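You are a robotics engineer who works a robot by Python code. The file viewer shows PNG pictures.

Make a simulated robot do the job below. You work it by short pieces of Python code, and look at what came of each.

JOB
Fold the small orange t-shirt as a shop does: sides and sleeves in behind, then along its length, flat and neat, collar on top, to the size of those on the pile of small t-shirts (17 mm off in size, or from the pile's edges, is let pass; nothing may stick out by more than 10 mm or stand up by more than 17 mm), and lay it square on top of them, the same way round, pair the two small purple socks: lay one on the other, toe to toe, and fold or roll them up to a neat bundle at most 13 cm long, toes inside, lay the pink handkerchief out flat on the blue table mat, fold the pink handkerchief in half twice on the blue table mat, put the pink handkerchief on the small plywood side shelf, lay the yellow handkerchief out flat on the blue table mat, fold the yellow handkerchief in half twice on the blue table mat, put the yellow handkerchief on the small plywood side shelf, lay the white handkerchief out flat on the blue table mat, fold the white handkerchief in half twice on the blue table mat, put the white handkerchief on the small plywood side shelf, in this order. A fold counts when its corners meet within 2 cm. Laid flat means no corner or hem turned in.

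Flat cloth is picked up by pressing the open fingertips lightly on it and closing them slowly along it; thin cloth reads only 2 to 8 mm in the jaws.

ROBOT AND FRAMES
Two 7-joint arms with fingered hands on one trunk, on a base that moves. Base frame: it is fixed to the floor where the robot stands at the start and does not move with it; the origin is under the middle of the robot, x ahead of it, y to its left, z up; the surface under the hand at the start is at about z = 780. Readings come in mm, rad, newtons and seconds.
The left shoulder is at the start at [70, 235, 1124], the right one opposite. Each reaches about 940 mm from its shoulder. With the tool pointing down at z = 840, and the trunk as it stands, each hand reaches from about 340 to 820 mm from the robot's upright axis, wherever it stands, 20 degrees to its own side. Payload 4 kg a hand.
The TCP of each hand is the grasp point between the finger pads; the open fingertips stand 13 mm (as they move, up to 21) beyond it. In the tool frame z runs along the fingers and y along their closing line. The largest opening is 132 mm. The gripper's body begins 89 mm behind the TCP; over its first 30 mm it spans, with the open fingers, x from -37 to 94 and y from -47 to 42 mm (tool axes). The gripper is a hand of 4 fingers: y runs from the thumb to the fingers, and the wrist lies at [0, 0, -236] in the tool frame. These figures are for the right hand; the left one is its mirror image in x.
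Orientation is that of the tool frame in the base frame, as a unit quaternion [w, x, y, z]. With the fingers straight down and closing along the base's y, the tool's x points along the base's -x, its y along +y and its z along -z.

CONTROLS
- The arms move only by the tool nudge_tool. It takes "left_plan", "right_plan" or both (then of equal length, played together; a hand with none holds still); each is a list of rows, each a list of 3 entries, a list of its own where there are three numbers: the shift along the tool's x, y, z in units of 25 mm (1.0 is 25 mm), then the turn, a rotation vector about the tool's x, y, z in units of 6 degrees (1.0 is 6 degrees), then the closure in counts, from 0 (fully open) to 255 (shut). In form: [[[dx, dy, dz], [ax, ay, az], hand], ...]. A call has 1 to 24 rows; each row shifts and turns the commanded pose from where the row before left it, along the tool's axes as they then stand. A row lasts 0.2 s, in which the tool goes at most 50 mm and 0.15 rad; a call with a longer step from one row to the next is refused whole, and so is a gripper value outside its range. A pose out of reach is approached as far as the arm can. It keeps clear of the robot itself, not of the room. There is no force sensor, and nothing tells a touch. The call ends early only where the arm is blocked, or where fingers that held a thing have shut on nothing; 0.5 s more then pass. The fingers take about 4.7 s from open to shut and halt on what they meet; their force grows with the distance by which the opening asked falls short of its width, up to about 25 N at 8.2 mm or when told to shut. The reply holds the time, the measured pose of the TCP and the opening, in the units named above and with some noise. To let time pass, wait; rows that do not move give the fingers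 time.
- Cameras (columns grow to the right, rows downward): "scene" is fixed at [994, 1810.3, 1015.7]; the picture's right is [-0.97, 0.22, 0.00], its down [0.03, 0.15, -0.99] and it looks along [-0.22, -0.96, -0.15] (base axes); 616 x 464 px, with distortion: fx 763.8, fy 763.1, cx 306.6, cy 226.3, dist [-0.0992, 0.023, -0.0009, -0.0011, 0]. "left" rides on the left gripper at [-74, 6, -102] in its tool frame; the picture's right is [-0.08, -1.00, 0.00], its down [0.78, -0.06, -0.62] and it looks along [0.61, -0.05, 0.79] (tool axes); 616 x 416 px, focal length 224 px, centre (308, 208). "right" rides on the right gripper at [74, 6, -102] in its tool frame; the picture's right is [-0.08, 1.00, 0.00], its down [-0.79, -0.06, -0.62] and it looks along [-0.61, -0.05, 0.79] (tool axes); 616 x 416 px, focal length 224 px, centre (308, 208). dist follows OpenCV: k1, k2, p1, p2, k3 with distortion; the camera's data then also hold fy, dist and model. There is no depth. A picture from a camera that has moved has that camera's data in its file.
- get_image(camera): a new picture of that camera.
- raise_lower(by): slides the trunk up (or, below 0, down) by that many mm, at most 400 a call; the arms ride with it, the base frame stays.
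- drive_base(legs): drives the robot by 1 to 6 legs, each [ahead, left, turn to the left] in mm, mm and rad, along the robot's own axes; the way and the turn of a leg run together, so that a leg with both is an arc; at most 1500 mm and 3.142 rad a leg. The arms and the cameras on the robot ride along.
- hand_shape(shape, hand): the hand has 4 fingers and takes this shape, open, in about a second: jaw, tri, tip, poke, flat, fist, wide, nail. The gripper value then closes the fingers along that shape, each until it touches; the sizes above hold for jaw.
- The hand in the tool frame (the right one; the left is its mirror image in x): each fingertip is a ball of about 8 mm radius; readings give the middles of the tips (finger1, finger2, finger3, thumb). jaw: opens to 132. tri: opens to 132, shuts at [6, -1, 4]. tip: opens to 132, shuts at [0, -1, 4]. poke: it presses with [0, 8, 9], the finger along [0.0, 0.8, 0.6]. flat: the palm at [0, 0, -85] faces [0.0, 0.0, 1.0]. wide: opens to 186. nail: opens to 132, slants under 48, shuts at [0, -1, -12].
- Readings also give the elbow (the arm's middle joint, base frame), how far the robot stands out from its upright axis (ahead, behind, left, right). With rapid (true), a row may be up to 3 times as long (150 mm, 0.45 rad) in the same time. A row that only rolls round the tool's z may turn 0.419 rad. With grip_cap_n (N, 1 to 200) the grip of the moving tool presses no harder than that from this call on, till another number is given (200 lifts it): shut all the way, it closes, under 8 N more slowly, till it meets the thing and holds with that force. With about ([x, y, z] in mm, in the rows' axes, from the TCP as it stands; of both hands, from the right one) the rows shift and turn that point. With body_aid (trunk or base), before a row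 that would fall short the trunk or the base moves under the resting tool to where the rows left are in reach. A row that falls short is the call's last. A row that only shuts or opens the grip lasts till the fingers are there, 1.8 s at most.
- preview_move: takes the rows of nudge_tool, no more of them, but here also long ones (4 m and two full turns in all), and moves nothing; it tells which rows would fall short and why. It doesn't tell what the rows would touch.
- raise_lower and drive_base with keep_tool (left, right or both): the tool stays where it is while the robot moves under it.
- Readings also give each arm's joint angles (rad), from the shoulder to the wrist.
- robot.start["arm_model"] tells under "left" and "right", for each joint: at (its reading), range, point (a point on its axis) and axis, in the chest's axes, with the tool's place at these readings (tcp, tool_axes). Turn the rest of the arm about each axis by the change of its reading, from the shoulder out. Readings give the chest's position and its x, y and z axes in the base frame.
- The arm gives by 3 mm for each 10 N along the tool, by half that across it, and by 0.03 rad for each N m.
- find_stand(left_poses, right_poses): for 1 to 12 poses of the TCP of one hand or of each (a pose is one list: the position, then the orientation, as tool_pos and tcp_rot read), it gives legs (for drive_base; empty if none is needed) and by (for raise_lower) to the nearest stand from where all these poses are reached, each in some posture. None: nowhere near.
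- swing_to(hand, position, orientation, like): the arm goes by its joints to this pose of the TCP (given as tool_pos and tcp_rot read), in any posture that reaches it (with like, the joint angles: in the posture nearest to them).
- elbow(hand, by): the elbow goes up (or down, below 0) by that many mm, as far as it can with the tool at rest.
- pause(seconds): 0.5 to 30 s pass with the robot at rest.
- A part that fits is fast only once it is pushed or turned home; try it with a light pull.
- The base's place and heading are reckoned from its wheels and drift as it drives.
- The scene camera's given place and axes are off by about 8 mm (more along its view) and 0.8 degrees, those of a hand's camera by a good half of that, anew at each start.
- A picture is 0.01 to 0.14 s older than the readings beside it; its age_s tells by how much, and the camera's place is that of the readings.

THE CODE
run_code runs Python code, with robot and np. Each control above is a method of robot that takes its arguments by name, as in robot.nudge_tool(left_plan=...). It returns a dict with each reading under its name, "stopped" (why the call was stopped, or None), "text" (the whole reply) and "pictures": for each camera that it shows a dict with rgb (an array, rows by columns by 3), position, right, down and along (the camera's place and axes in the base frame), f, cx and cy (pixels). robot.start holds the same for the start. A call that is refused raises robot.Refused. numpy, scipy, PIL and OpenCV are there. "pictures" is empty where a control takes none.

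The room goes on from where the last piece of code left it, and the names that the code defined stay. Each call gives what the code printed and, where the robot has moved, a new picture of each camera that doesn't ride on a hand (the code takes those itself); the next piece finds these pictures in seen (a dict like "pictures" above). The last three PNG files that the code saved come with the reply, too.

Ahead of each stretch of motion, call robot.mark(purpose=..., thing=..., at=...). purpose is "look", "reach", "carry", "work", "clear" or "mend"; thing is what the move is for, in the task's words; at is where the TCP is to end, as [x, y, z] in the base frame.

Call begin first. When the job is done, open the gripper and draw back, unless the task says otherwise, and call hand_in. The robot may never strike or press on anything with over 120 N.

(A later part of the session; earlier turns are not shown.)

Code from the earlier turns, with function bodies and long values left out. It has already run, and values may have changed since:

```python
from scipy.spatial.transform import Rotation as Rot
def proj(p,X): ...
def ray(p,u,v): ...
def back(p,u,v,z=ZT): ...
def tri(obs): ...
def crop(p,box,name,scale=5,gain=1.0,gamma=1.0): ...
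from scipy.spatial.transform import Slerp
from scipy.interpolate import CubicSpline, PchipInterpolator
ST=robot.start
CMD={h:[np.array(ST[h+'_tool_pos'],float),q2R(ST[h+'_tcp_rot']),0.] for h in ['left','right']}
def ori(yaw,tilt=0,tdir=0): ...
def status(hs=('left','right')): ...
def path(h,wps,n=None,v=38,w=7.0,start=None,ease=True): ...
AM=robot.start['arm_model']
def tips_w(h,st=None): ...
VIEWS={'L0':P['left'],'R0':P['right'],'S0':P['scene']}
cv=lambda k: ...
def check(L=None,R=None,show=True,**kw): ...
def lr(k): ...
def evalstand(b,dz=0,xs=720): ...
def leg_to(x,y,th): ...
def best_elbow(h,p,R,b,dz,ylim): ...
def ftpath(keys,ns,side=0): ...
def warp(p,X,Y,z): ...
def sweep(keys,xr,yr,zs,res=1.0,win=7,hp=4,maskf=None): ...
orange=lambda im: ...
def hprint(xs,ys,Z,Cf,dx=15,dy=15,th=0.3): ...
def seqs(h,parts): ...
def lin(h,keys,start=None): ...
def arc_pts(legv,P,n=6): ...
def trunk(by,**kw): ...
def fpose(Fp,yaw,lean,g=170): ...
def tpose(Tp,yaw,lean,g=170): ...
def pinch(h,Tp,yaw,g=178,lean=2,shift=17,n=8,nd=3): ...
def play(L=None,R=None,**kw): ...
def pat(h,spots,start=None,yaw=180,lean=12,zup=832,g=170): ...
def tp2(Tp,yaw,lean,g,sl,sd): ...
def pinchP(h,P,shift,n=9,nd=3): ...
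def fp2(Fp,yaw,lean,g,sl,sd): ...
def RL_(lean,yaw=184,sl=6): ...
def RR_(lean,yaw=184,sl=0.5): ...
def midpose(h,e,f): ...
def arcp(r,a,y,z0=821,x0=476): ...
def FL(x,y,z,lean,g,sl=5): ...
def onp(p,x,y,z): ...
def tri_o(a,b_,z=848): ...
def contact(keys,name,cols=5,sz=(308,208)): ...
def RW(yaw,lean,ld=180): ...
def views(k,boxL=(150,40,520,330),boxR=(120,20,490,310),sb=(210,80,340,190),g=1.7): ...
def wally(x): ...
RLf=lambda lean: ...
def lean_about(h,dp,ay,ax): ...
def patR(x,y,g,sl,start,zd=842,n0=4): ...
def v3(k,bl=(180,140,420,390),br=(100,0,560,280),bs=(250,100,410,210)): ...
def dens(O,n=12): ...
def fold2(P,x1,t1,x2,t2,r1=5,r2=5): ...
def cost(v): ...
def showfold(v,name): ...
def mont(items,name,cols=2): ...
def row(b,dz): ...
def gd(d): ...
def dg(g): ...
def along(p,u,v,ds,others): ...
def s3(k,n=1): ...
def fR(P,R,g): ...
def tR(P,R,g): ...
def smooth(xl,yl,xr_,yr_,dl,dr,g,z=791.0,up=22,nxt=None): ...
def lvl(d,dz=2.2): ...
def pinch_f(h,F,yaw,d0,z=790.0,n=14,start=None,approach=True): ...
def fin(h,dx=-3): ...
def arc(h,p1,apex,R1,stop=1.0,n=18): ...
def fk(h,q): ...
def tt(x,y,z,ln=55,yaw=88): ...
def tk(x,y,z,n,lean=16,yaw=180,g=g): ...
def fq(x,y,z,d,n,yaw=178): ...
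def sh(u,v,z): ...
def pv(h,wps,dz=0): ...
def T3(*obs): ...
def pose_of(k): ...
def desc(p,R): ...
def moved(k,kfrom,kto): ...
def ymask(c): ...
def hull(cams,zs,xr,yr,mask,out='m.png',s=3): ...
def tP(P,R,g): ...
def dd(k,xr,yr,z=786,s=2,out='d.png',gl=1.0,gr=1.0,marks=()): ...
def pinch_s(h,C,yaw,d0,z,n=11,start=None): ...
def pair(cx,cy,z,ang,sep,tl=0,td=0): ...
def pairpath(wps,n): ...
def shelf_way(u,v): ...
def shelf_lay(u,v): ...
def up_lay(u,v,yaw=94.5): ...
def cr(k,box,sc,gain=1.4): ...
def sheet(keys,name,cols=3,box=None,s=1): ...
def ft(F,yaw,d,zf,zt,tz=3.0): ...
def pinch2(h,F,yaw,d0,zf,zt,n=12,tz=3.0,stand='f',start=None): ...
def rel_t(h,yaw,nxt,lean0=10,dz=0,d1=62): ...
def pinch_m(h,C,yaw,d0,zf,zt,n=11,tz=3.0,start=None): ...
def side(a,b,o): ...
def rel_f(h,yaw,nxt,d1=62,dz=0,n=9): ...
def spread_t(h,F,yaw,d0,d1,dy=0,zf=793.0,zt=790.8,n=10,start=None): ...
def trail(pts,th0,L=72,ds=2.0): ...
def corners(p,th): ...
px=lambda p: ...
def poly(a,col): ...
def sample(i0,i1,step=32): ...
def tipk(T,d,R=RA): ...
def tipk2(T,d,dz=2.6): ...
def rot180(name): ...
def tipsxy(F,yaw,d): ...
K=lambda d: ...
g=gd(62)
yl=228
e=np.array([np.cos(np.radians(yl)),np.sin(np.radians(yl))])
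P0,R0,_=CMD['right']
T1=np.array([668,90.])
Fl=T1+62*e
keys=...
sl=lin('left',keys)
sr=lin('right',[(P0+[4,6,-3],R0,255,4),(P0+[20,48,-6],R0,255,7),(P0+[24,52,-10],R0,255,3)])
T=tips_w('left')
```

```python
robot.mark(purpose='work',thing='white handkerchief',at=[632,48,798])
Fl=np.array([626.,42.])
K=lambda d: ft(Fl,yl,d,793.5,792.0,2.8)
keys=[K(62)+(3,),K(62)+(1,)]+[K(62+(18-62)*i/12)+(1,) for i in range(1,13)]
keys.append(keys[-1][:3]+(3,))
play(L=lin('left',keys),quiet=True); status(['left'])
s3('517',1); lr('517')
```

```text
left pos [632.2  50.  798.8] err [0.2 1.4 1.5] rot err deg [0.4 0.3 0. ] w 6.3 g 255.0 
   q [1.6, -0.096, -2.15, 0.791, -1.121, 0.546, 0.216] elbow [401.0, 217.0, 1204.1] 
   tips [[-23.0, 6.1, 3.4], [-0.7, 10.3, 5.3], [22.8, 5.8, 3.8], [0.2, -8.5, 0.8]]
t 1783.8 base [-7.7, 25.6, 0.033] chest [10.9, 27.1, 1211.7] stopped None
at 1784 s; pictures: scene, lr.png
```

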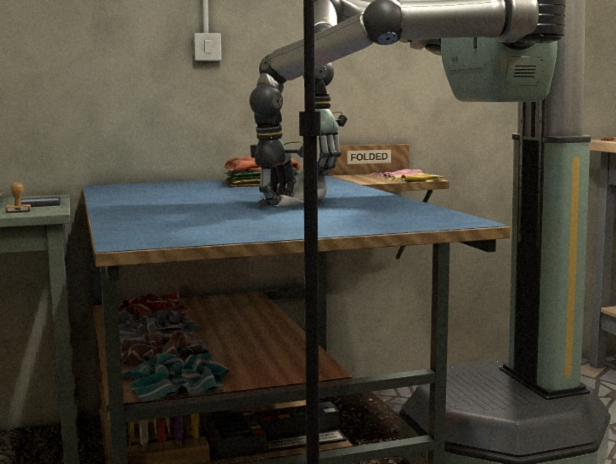

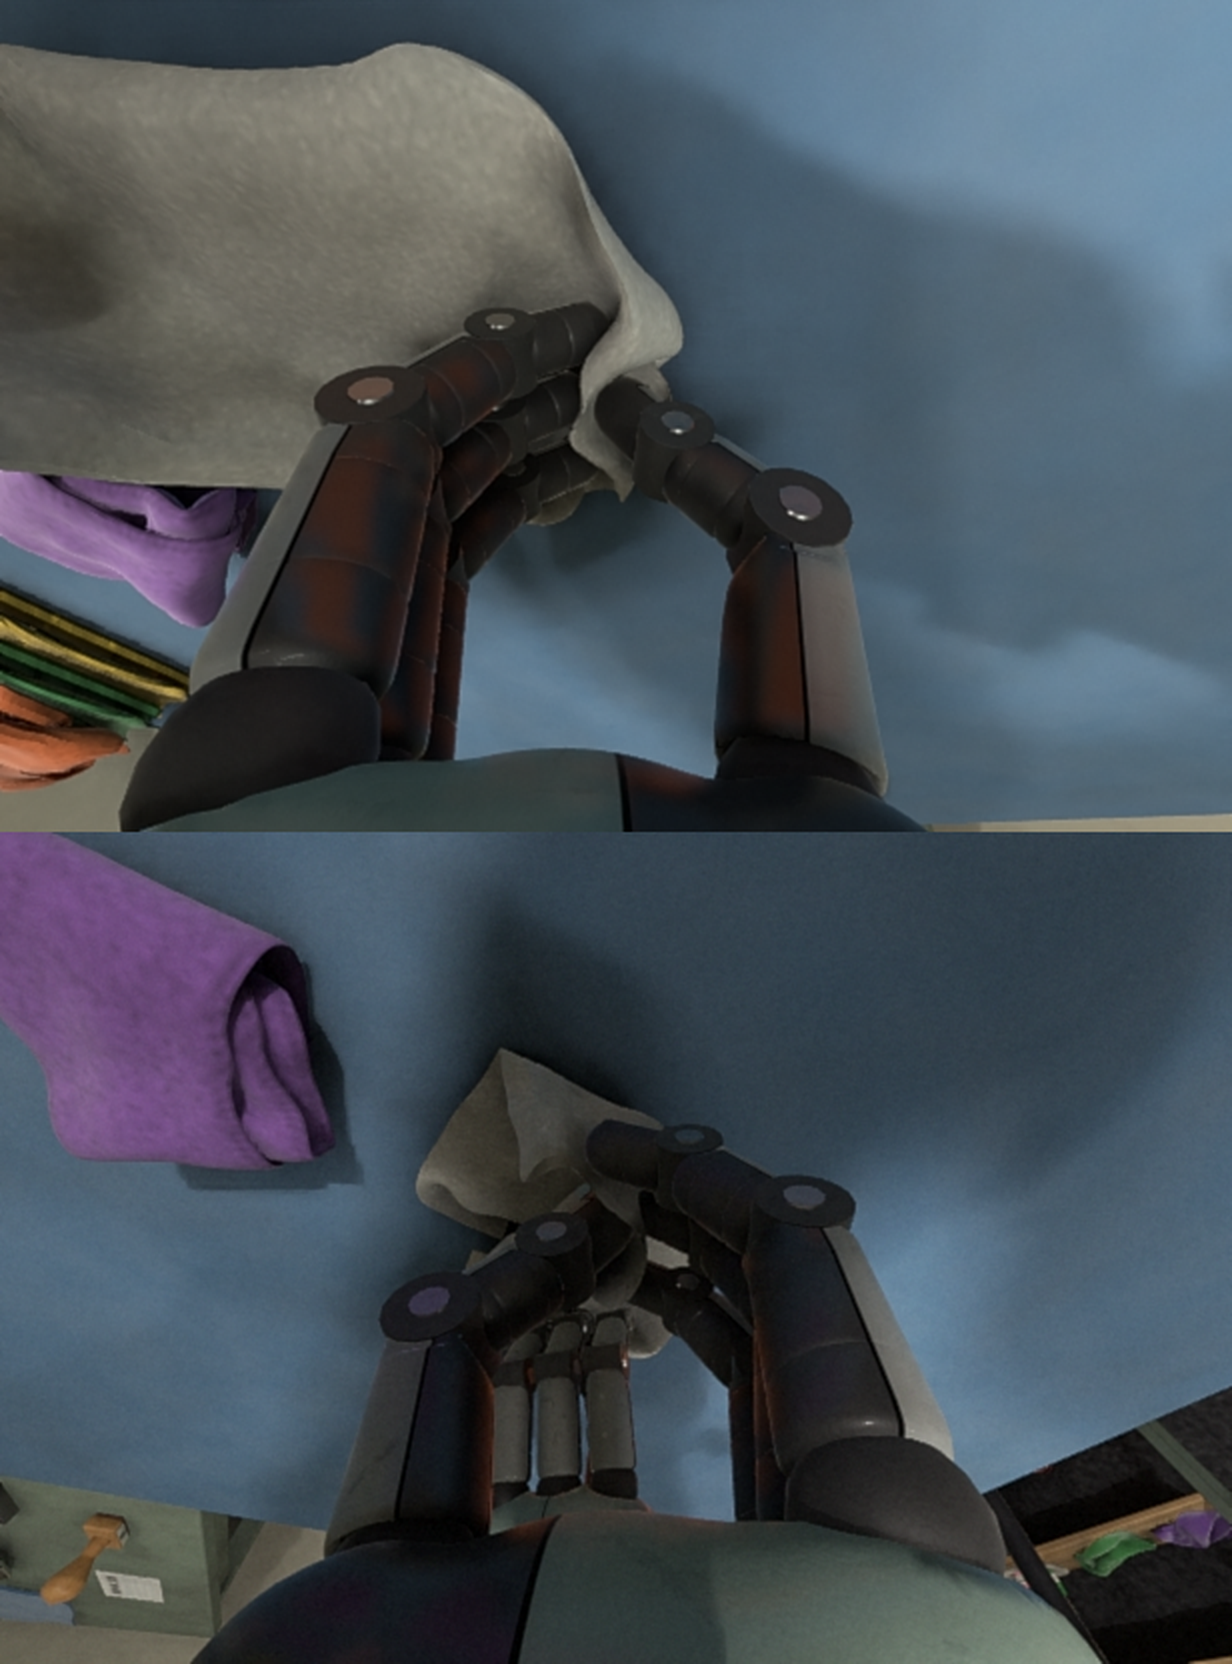

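```python
robot.mark(purpose='work',thing='white handkerchief',at=[622,190,1085])
PL,RL,_=CMD['left']; PR,RR,_=CMD['right']
fin=pair(622,97,1080,90,184)
wl=[(PL+[0,10,30],ori(226),255),((622,118,890),ori(212),255),((620,172,1000),ori(190),255),fin[0]]
wr=[(PR+[4,-4,12],ori(127),255),((535,-12,910),ori(142),255),((595,0,1002),ori(168),255),fin[1]]
sl=path('left',wl,n=13,w=1e3); sr=path('right',wr,n=13,w=1e3)
# keep the two in step
def tw(h,wps,ts,n):
    s0=CMD[h]; pts=np.array([s0[0]]+[w[0] for w in wps],float); T=np.array([0]+list(ts),float)
    f=PchipInterpolator(T,pts); sl_=Slerp(T,Rot.concatenate([s0[1]]+[w[1] for w in wps])); gs=[s0[2]]+[w[2] for w in wps]
    wt=np.ones(n); wt[0]=0.5; wt[-1]=0.35; wt[-2]=0.75; t=np.cumsum(wt)/wt.sum()*T[-1]; t[-1]=T[-1]
    return [(f(ti),sl_([min(ti,T[-1])])[0],float(np.interp(ti,T,gs))) for ti in t]
sl=tw('left',wl,[35,120,240,325],13); sr=tw('right',wr,[35,120,240,325],13)
print([round(np.linalg.norm(a[0]-b[0])) for a,b in zip(sl,sr)])
play(L=sl,R=sr,quiet=True); print(ST['left_width'],ST['right_width'])
s3('518',1); lr('518'); crop(VIEWS['S518'],(215,40,365,225),'s.png',scale=5,gain=1.3)
```

```text
[144, 142, 144, 151, 159, 164, 167, 170, 174, 178, 181, 183, 184]
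0.0 0.0
at 1788 s; pictures: scene, lr.png, s.png
```

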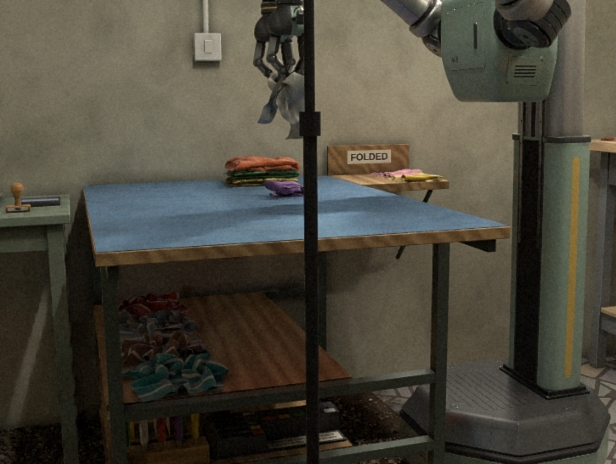

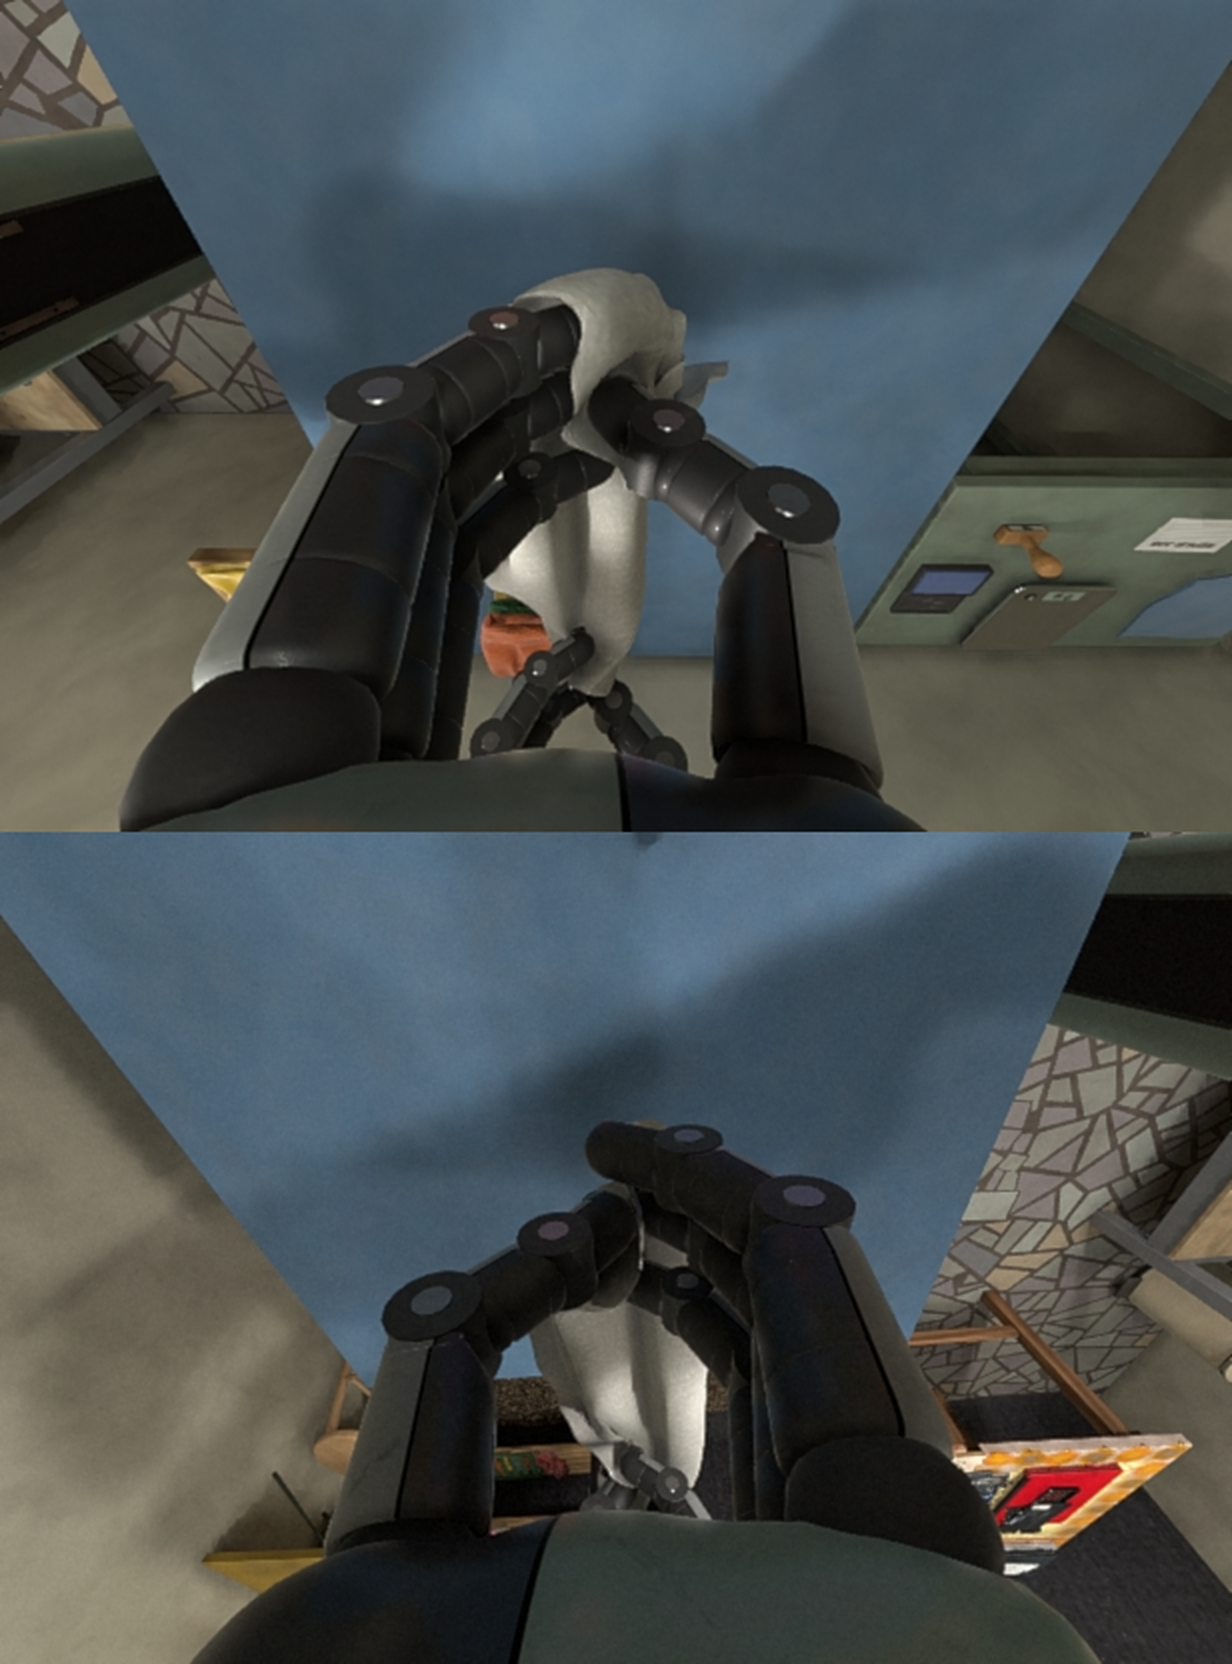

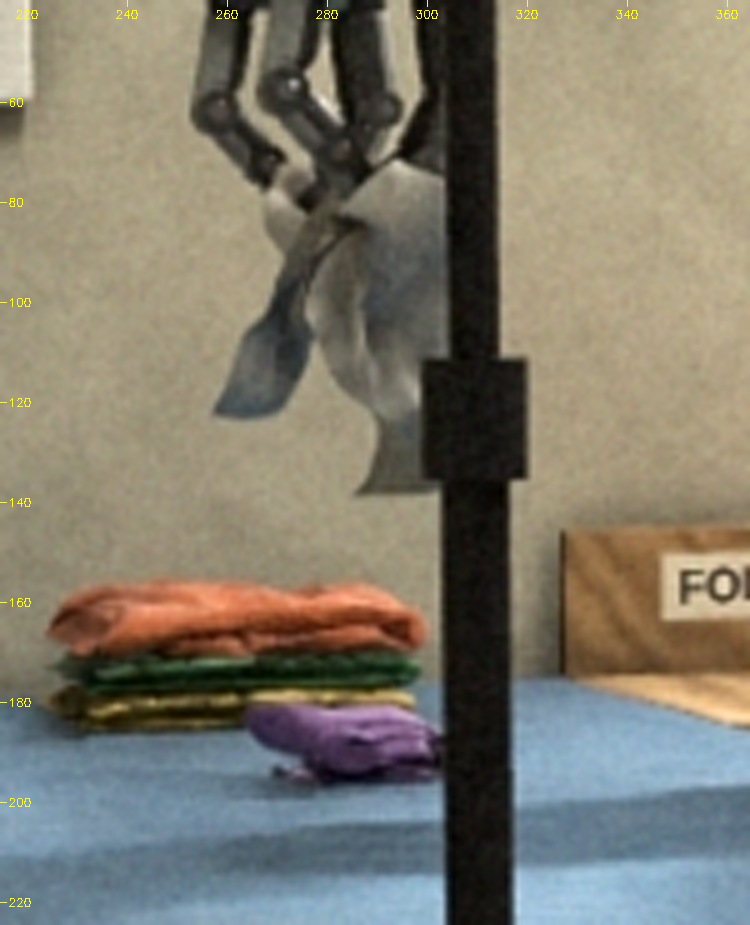

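```python
s3('519',3)
crop(VIEWS['L519'],(230,120,390,365),'a.png',scale=5,gain=1.6)
crop(VIEWS['R519'],(240,150,390,355),'b.png',scale=6,gain=1.6); side('a.png','b.png','o.png')
crop(VIEWS['S519'],(245,50,345,150),'s.png',scale=10,gain=1.5)
status()
```

```text
left pos [ 622.3  184.8 1082.3] err [ 0.3 -4.2  2.3] rot err deg [-0.6  0.1 -0.2] w 0.0 g 255.0 
   q [2.238, 0.209, -2.218, 1.26, -1.316, 0.757, -0.67] elbow [335.9, 321.9, 1408.7] 
   tips [[-22.9, 6.3, 6.1], [0.6, 9.5, 6.4], [22.7, 1.5, 2.5], [0.1, -6.2, 1.2]]
right pos [ 622.3   10.4 1082.5] err [0.3 5.4 2.5] rot err deg [ 0.5 -0.3  0.6] w 0.0 g 255.0 
   q [2.236, 0.002, -2.217, 1.173, -1.243, 0.838, -0.449] elbow [355.8, -172.1, 1410.0] 
   tips [[23.4, 1.0, 1.9], [0.1, 12.5, 6.7], [-22.9, 3.7, 2.9], [-0.3, -2.3, 1.3]]
t 1787.0 base [-7.8, 25.6, 0.033] chest [10.9, 27.9, 1211.6] stopped None
at 1788 s; pictures: o.png, s.png
```

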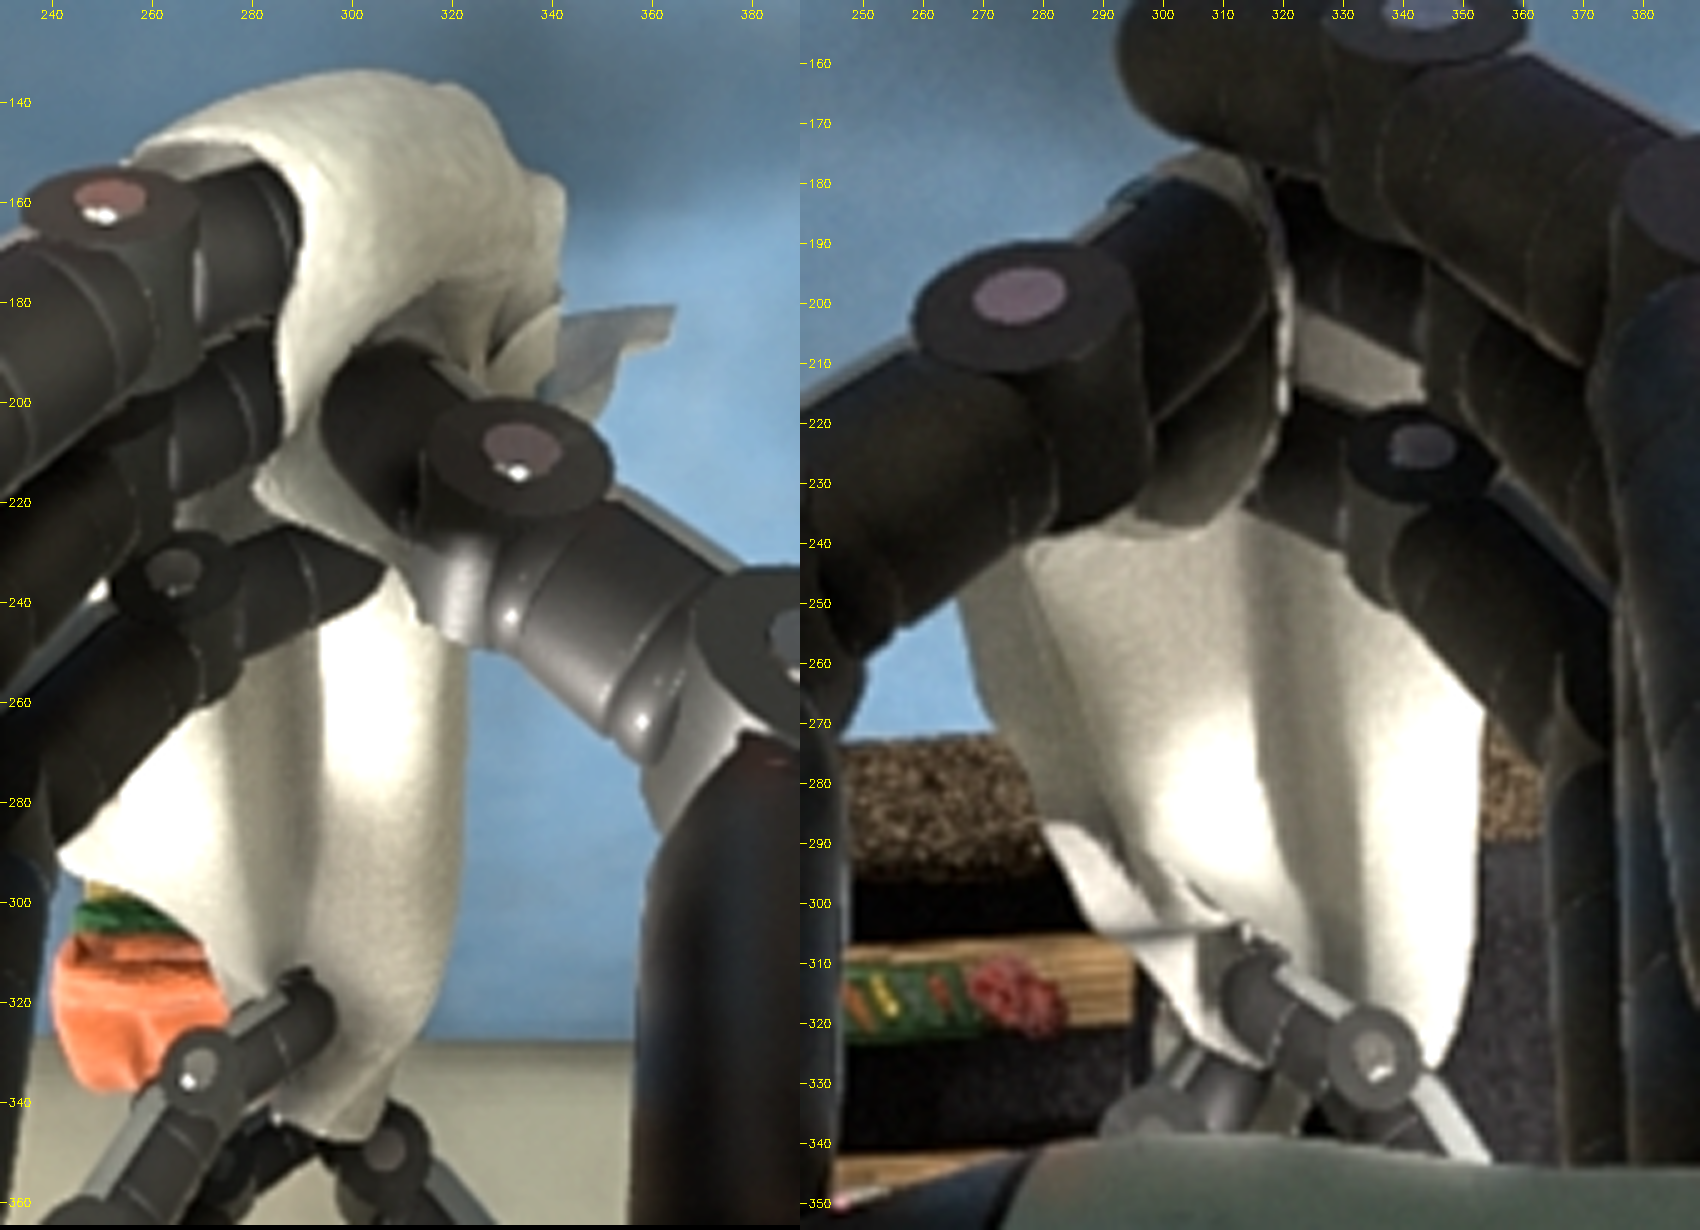

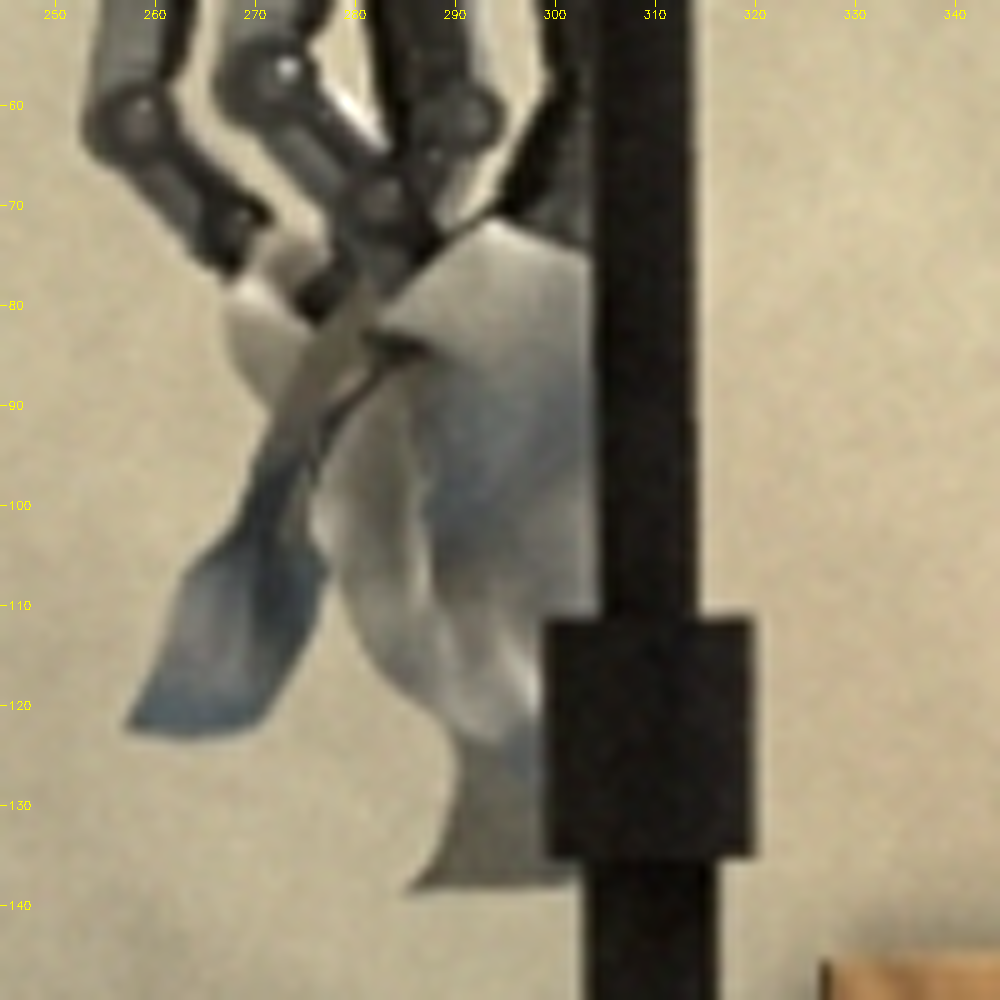

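```python
L9=cv('L519');R9=cv('R519');S9=cv('S519')
for nm,o in [('flap',[(L9,364.5,181),(S9,257,122)]),('bot',[(L9,242,291),(S9,285,138.5)]),('botR',[(R9,353,268),(S9,285,138.5)]),('Rtip',[(R9,280,286),(S9,257,122)]),('Rtip2',[(R9,280,286),(L9,364,181)])]:
    X,e=tri(o); print(nm,X.round(),e,'L',proj(L9,X).round(),'R',proj(R9,X).round(),'S',proj(S9,X).round())
for t in [100,130,160,200,250,300,350]:
    X=L9['position']+t*ray(L9,242,291); print(t,X.round(),'R',proj(R9,X).round(),'S',proj(S9,X).round())
for y in [0,50,100,150,200]:
    d=ray(S9,285,138.5); X=S9['position']+d*(y-S9['position'][1])/d[1]; print(X.round(),'L',proj(L9,X).round(),'R',proj(R9,X).round())
print(proj(S9,ST['left_tool_pos']),proj(S9,ST['right_tool_pos']))
crop(VIEWS['S519'],(245,50,345,150),'s.png',scale=10,gain=2.0,gamma=0.8)
```

```text
flap [692. 144. 983.] [array([2.9, 1.3]), array([1.4, 0.6])] L [367. 182.] R [260. 237.] S [258. 123.]
bot [ 541. -161.  935.] [array([12.7,  1.2]), array([ 9.5, -0.7])] L [255. 292.] R [ 423. -176.] S [295. 138.]
botR [605. 201. 969.] [array([-27.4, -13.1]), array([18. , -9.4])] L [286. 115.] R [326. 255.] S [303. 129.]
Rtip [696. 250. 987.] [array([-11. ,  -0.5]), array([8.5, 0.1])] L [407.  63.] R [269. 285.] S [265. 122.]
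Rtip2 [ 667.  177. 1036.] [array([-2.7,  0.8]), array([-4.3, -0.9])] L [360. 180.] R [277. 287.] S [272.  98.]
100 [ 601.  180. 1135.] R [341. 389.] S [301.  52.]
130 [ 595.  155. 1120.] R [348. 358.] S [302.  60.]
160 [ 588.  130. 1105.] R [355. 326.] S [302.  67.]
200 [ 580.   96. 1085.] R [365. 282.] S [302.  77.]
250 [ 569.   54. 1060.] R [378. 222.] S [303.  88.]
300 [ 559.   12. 1035.] R [392. 157.] S [303.  99.]
350 [ 548.  -30. 1010.] R [407.  86.] S [303. 109.]
[602.   0. 941.] L [284. 242.] R [326. 108.]
[612.  50. 943.] L [292. 219.] R [317. 154.]
[623. 100. 945.] L [301. 192.] R [310. 191.]
[634. 150. 947.] L [312. 158.] R [304. 221.]
[645. 200. 949.] L [327. 114.] R [300. 245.]
[292.6  76.4] [276.5  79.1]
at 1788 s; pictures: s.png
```

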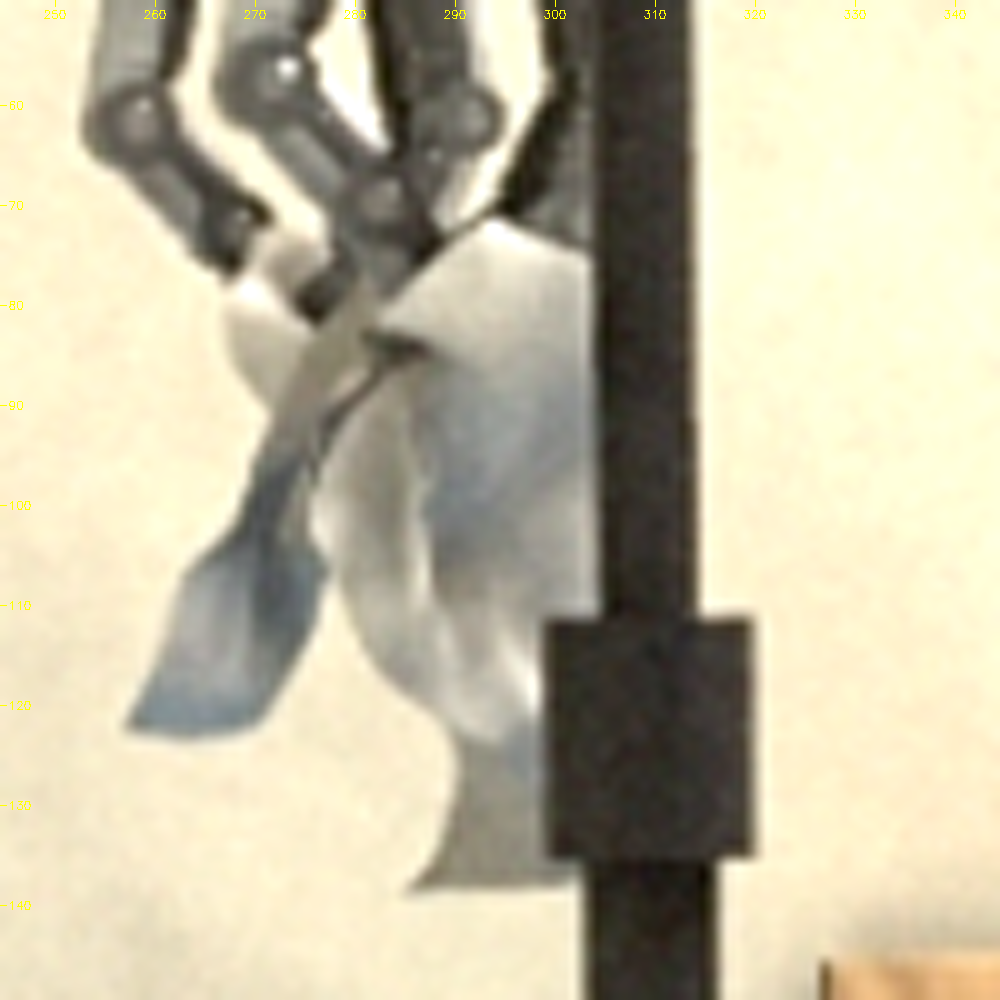

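```python
robot.mark(purpose='mend',thing='white handkerchief',at=[608,55,1026])
wr=[((612,12,1135),ori(180),255),((598,15,1190),ori(180),255)]
wl=[((617,148,1042),ori(180,35,270),255),((608,55,1026),ori(180,72,270),255)]
sl=tw('left',wl,[1,2],12); sr=tw('right',wr,[1,2],12)
print([round(np.linalg.norm(a[0]-b[0])) for a,b in zip(sl,sr)])
print(check(L=sl,R=sr,show=False))
play(L=sl,R=sr); 
s3('520',1); lr('520'); crop(VIEWS['S520'],(215,0,365,185),'s.png',scale=5,gain=1.3)
```

```text
[182, 177, 173, 169, 166, 165, 163, 162, 162, 164, 167, 169]
True
left pos [ 607.4   57.5 1028.6] err [-0.6  2.5  2.6] rot err deg [ 0.  -0.2 -0.1] w 0.0 g 255.0 
   q [1.47, 0.771, -1.607, 1.545, -0.403, 0.747, -0.431] elbow [317.0, 494.1, 1180.1] 
   tips [[-23.0, 2.8, 3.8], [-0.4, 10.6, 7.2], [23.0, -0.7, 3.1], [0.1, -6.2, 1.2]]
right pos [ 598.3   15.8 1189.9] err [ 0.3  0.8 -0.1] rot err deg [-0.  -0.   0.2] w 0.0 g 255.0 
   q [2.463, -0.129, -2.398, 1.075, -1.274, 1.187, -0.548] elbow [301.1, -132.1, 1460.0] 
   tips [[23.1, 0.0, 1.5], [0.1, 12.5, 6.7], [-23.8, 1.7, 1.7], [-0.3, -2.3, 1.3]]
t 1790.9 base [-7.8, 25.6, 0.033] chest [10.5, 29.0, 1209.8] stopped None
at 1792 s; pictures: scene, lr.png, s.png
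```

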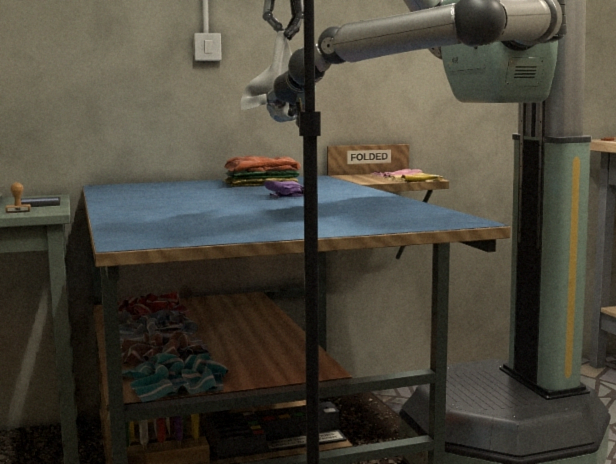

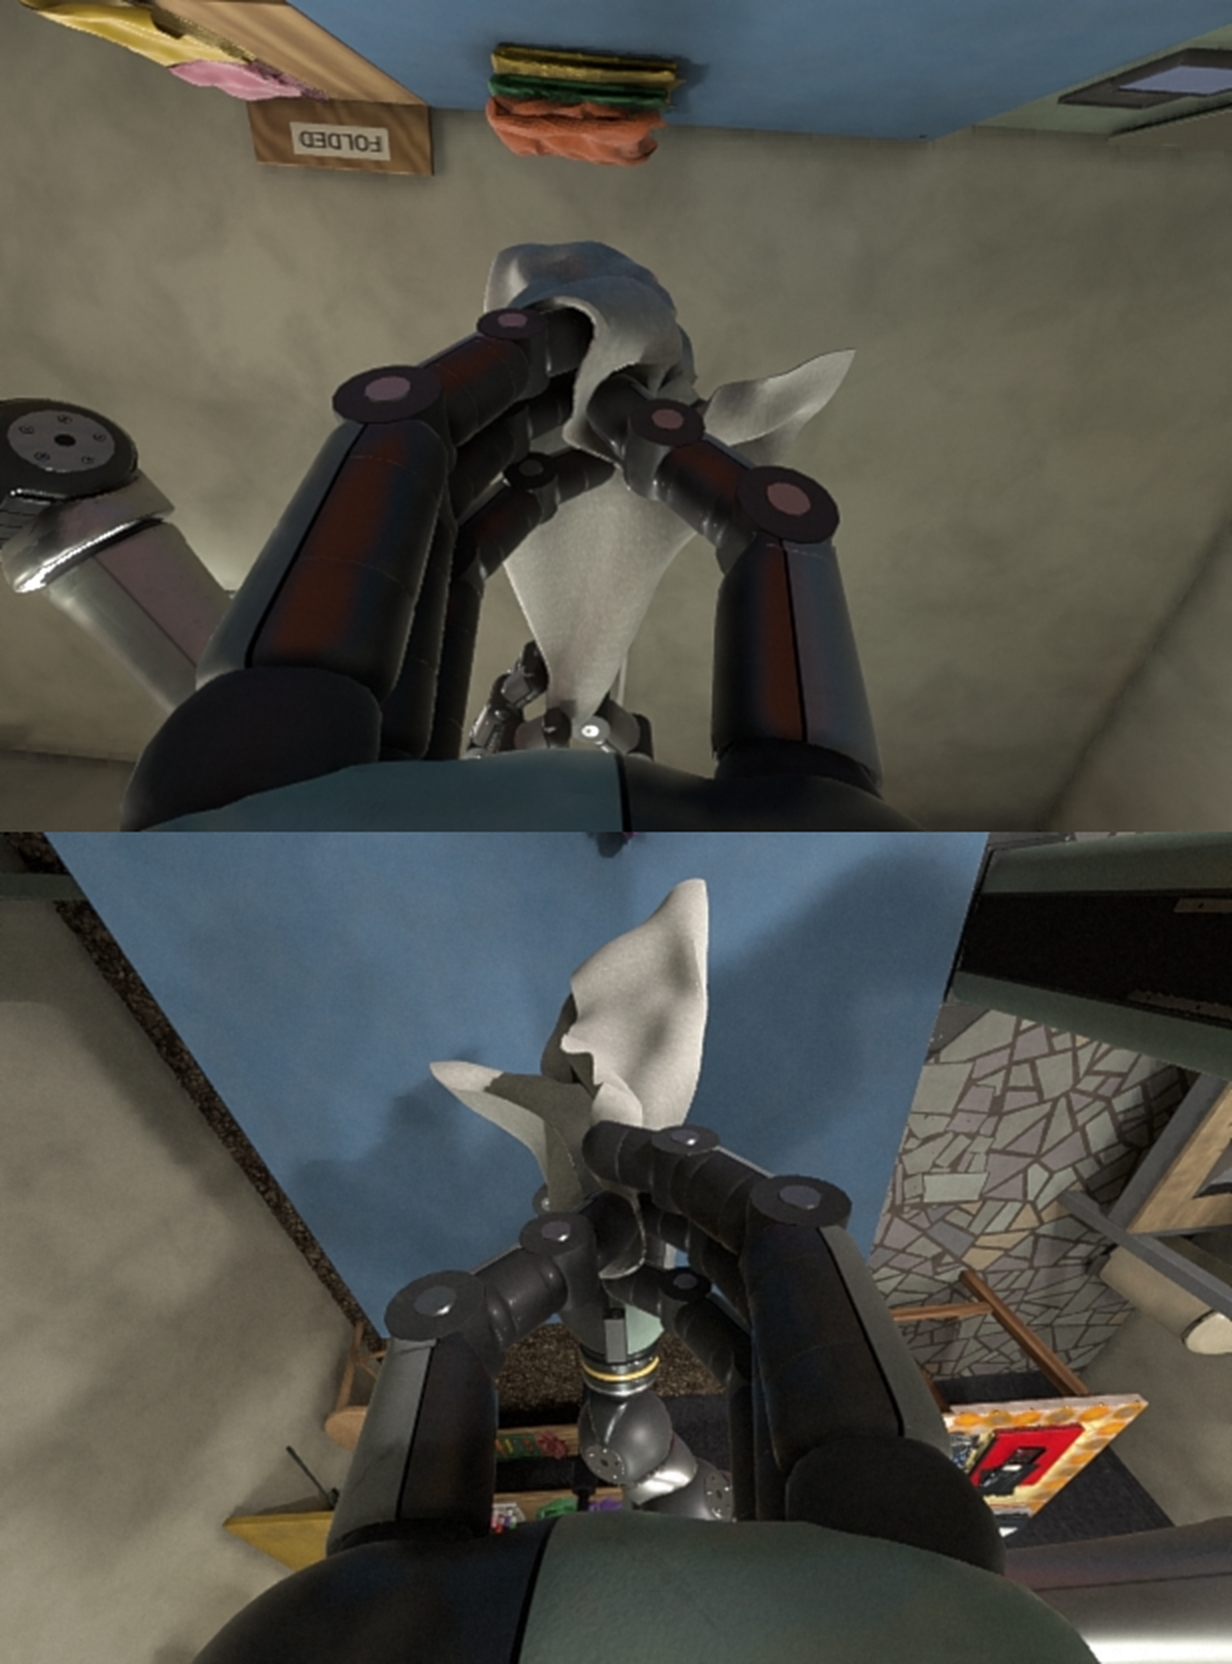

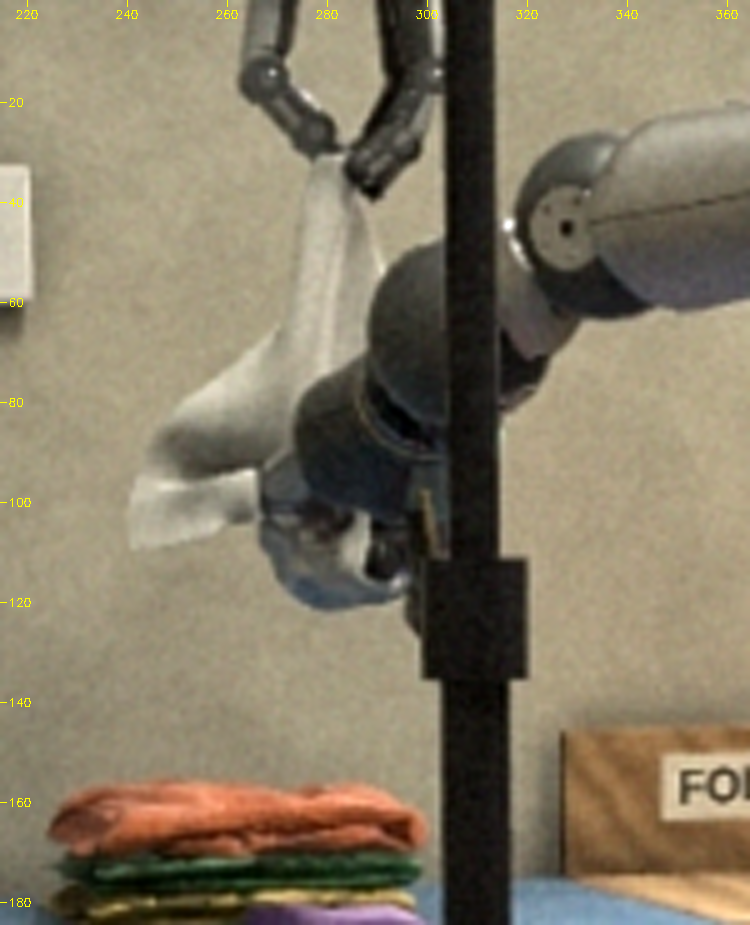

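```python
robot.mark(purpose='mend',thing='white handkerchief',at=[608,62,1026])
P0,R0,_=CMD['left']
play(L=lin('left',[(P0,R0,gd(45),3),(P0+[0,8,0],R0,gd(75),5),(P0+[0,10,0],R0,gd(75),2)]),quiet=True)
s3('521',1); lr('521'); crop(VIEWS['S521'],(215,0,365,200),'s.png',scale=5,gain=1.3); print(ST['left_width'],ST['right_width'])
```

```text
55.6 0.0
at 1797 s; pictures: scene, lr.png, s.png
```

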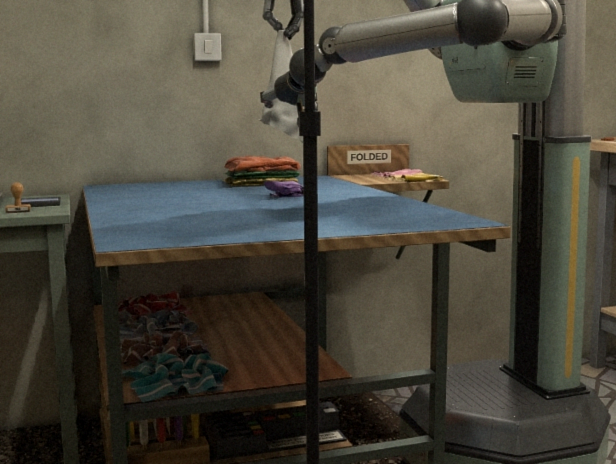

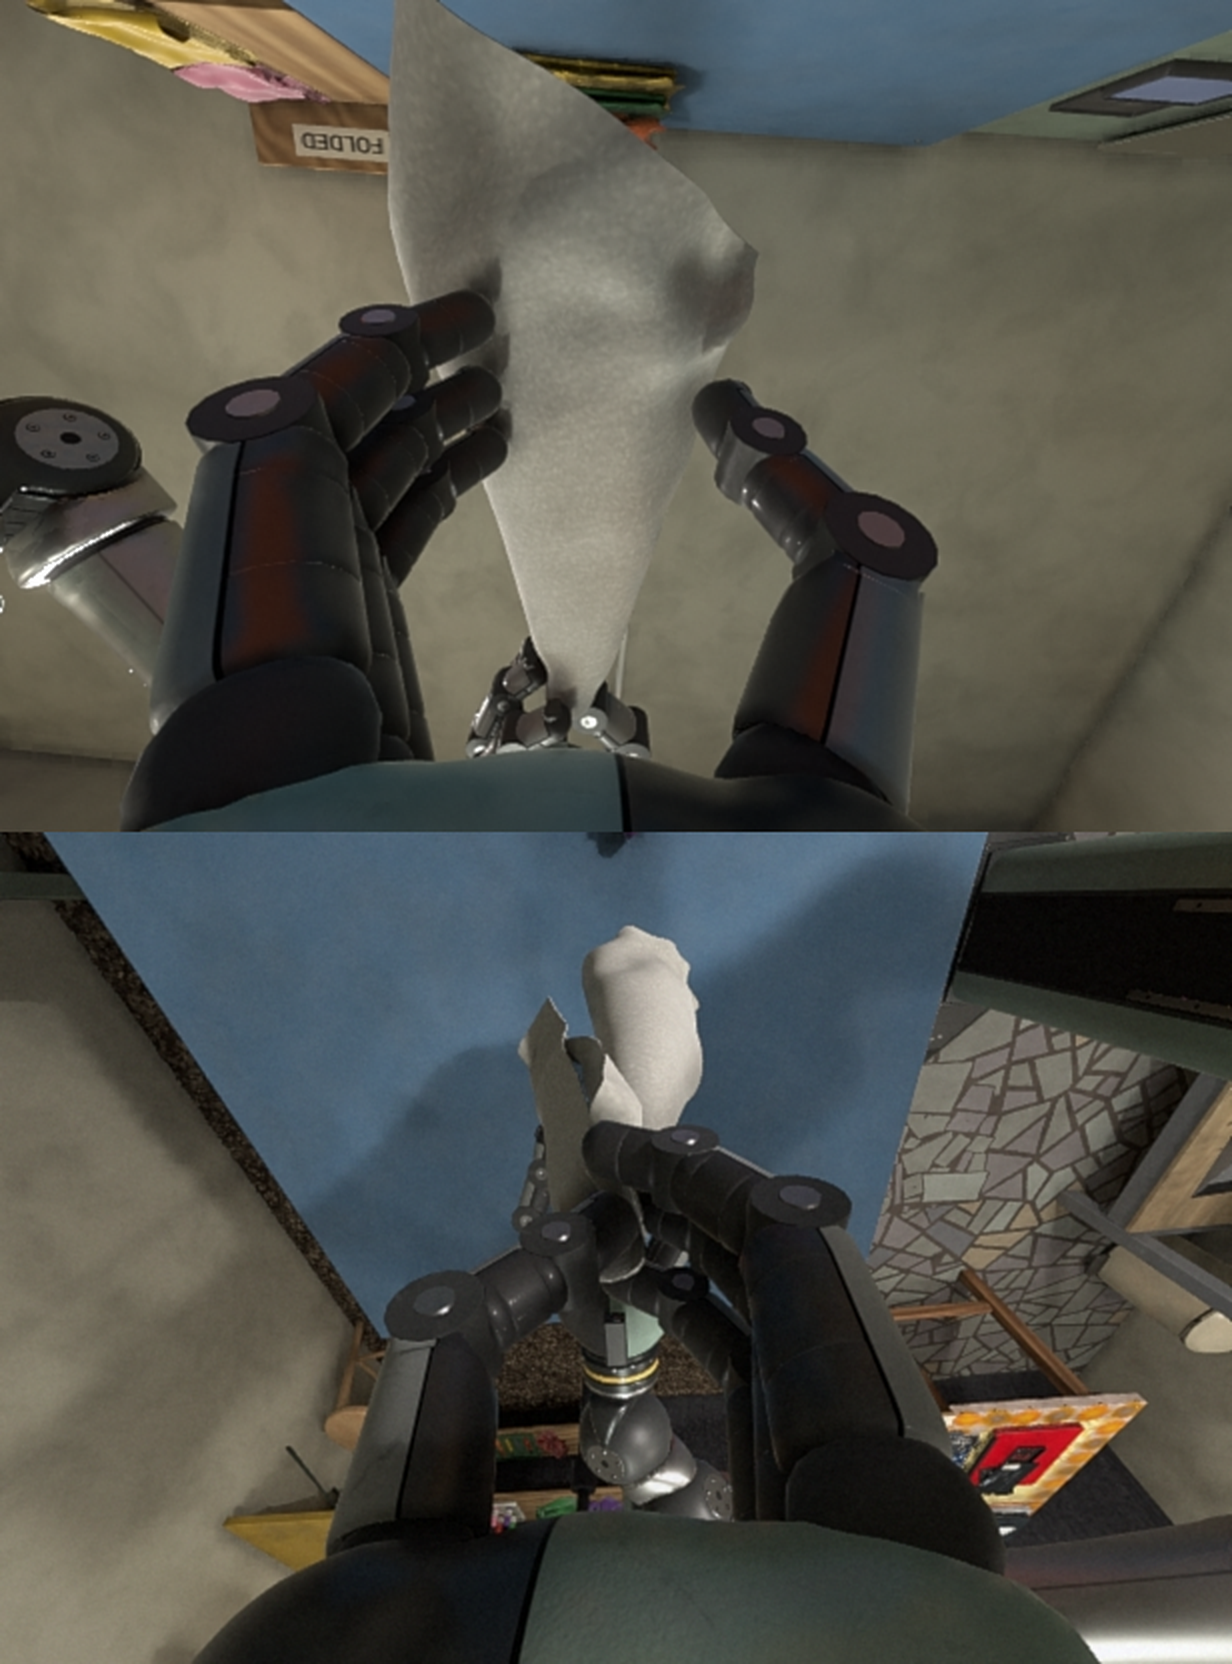

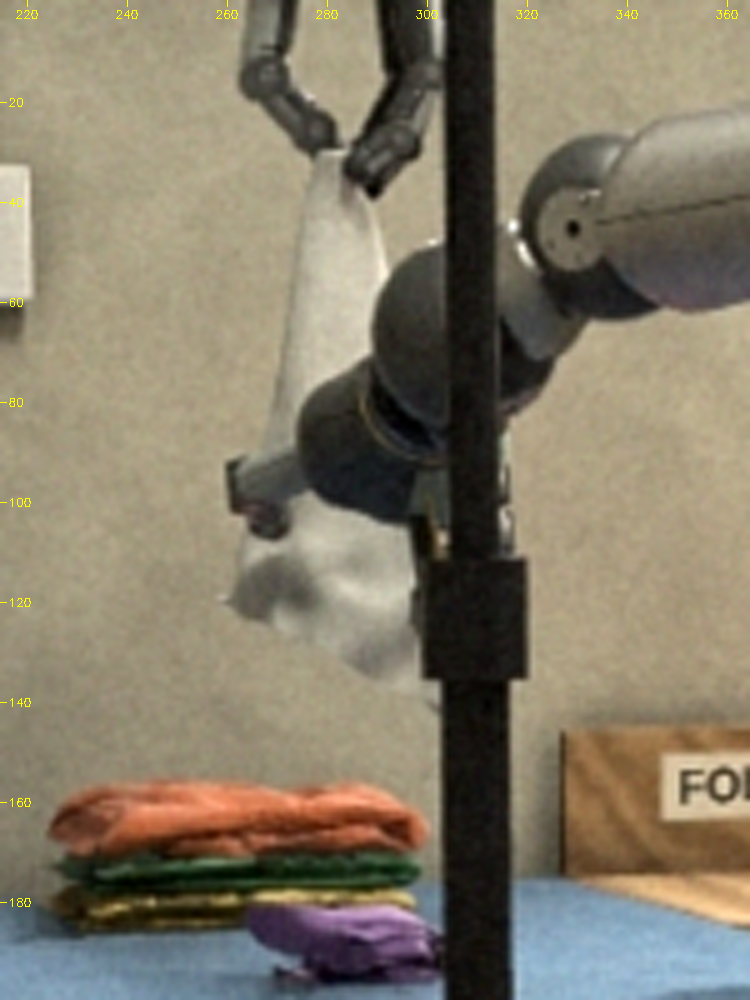

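```python
s3('521',3)
L9=cv('L521');R9=cv('R521');S9=cv('S521')
X,e=tri([(L9,378.5,127),(S9,259,120)]); print(X.round(),e,proj(R9,X))
X,e=tri([(L9,378.5,127),(R9,260,107)]); print(X.round(),e,proj(S9,X))
X,e=tri([(L9,378.5,127),(R9,275,84)]); print(X.round(),e,proj(S9,X))
for z in [1020,1000,980,960,940]:
    X=back(R9,275,84,z); print(X.round(),proj(L9,X).round(),proj(S9,X).round(), np.linalg.norm(X-CMD['right'][0]).round())
print(back(R9,315,48,1000),back(R9,350,110,1000))
crop(VIEWS['R521'],(240,35,370,235),'a.png',scale=6,gain=1.2)
crop(VIEWS['L521'],(180,0,400,370),'b.png',scale=3,gain=1.4); side('a.png','b.png','o.png')
```

```text
[665.   4. 983.] [array([-0.8,  4.5]), array([0. , 1.4])] [253.9  98.6]
[661.  15. 980.] [array([-1.1, -0.4]), array([-0.5,  0.3])] [261.8 122.8]
[652.  -5. 977.] [array([-19.7,  -5.1]), array([-11.2,   5.3])] [264.  123.7]
[ 631.  -17. 1020.] [326. 171.] [271. 106.] 176.0
[ 633.  -14. 1000.] [331. 149.] [271. 114.] 195.0
[636. -11. 980.] [338. 125.] [270. 122.] 215.0
[639.  -8. 960.] [345.  98.] [269. 131.] 235.0
[641.  -5. 940.] [353.  67.] [269. 139.] 254.0
[ 584.8  -45.7 1000. ] [ 543.2   20.6 1000. ]
at 1797 s; pictures: o.png
```

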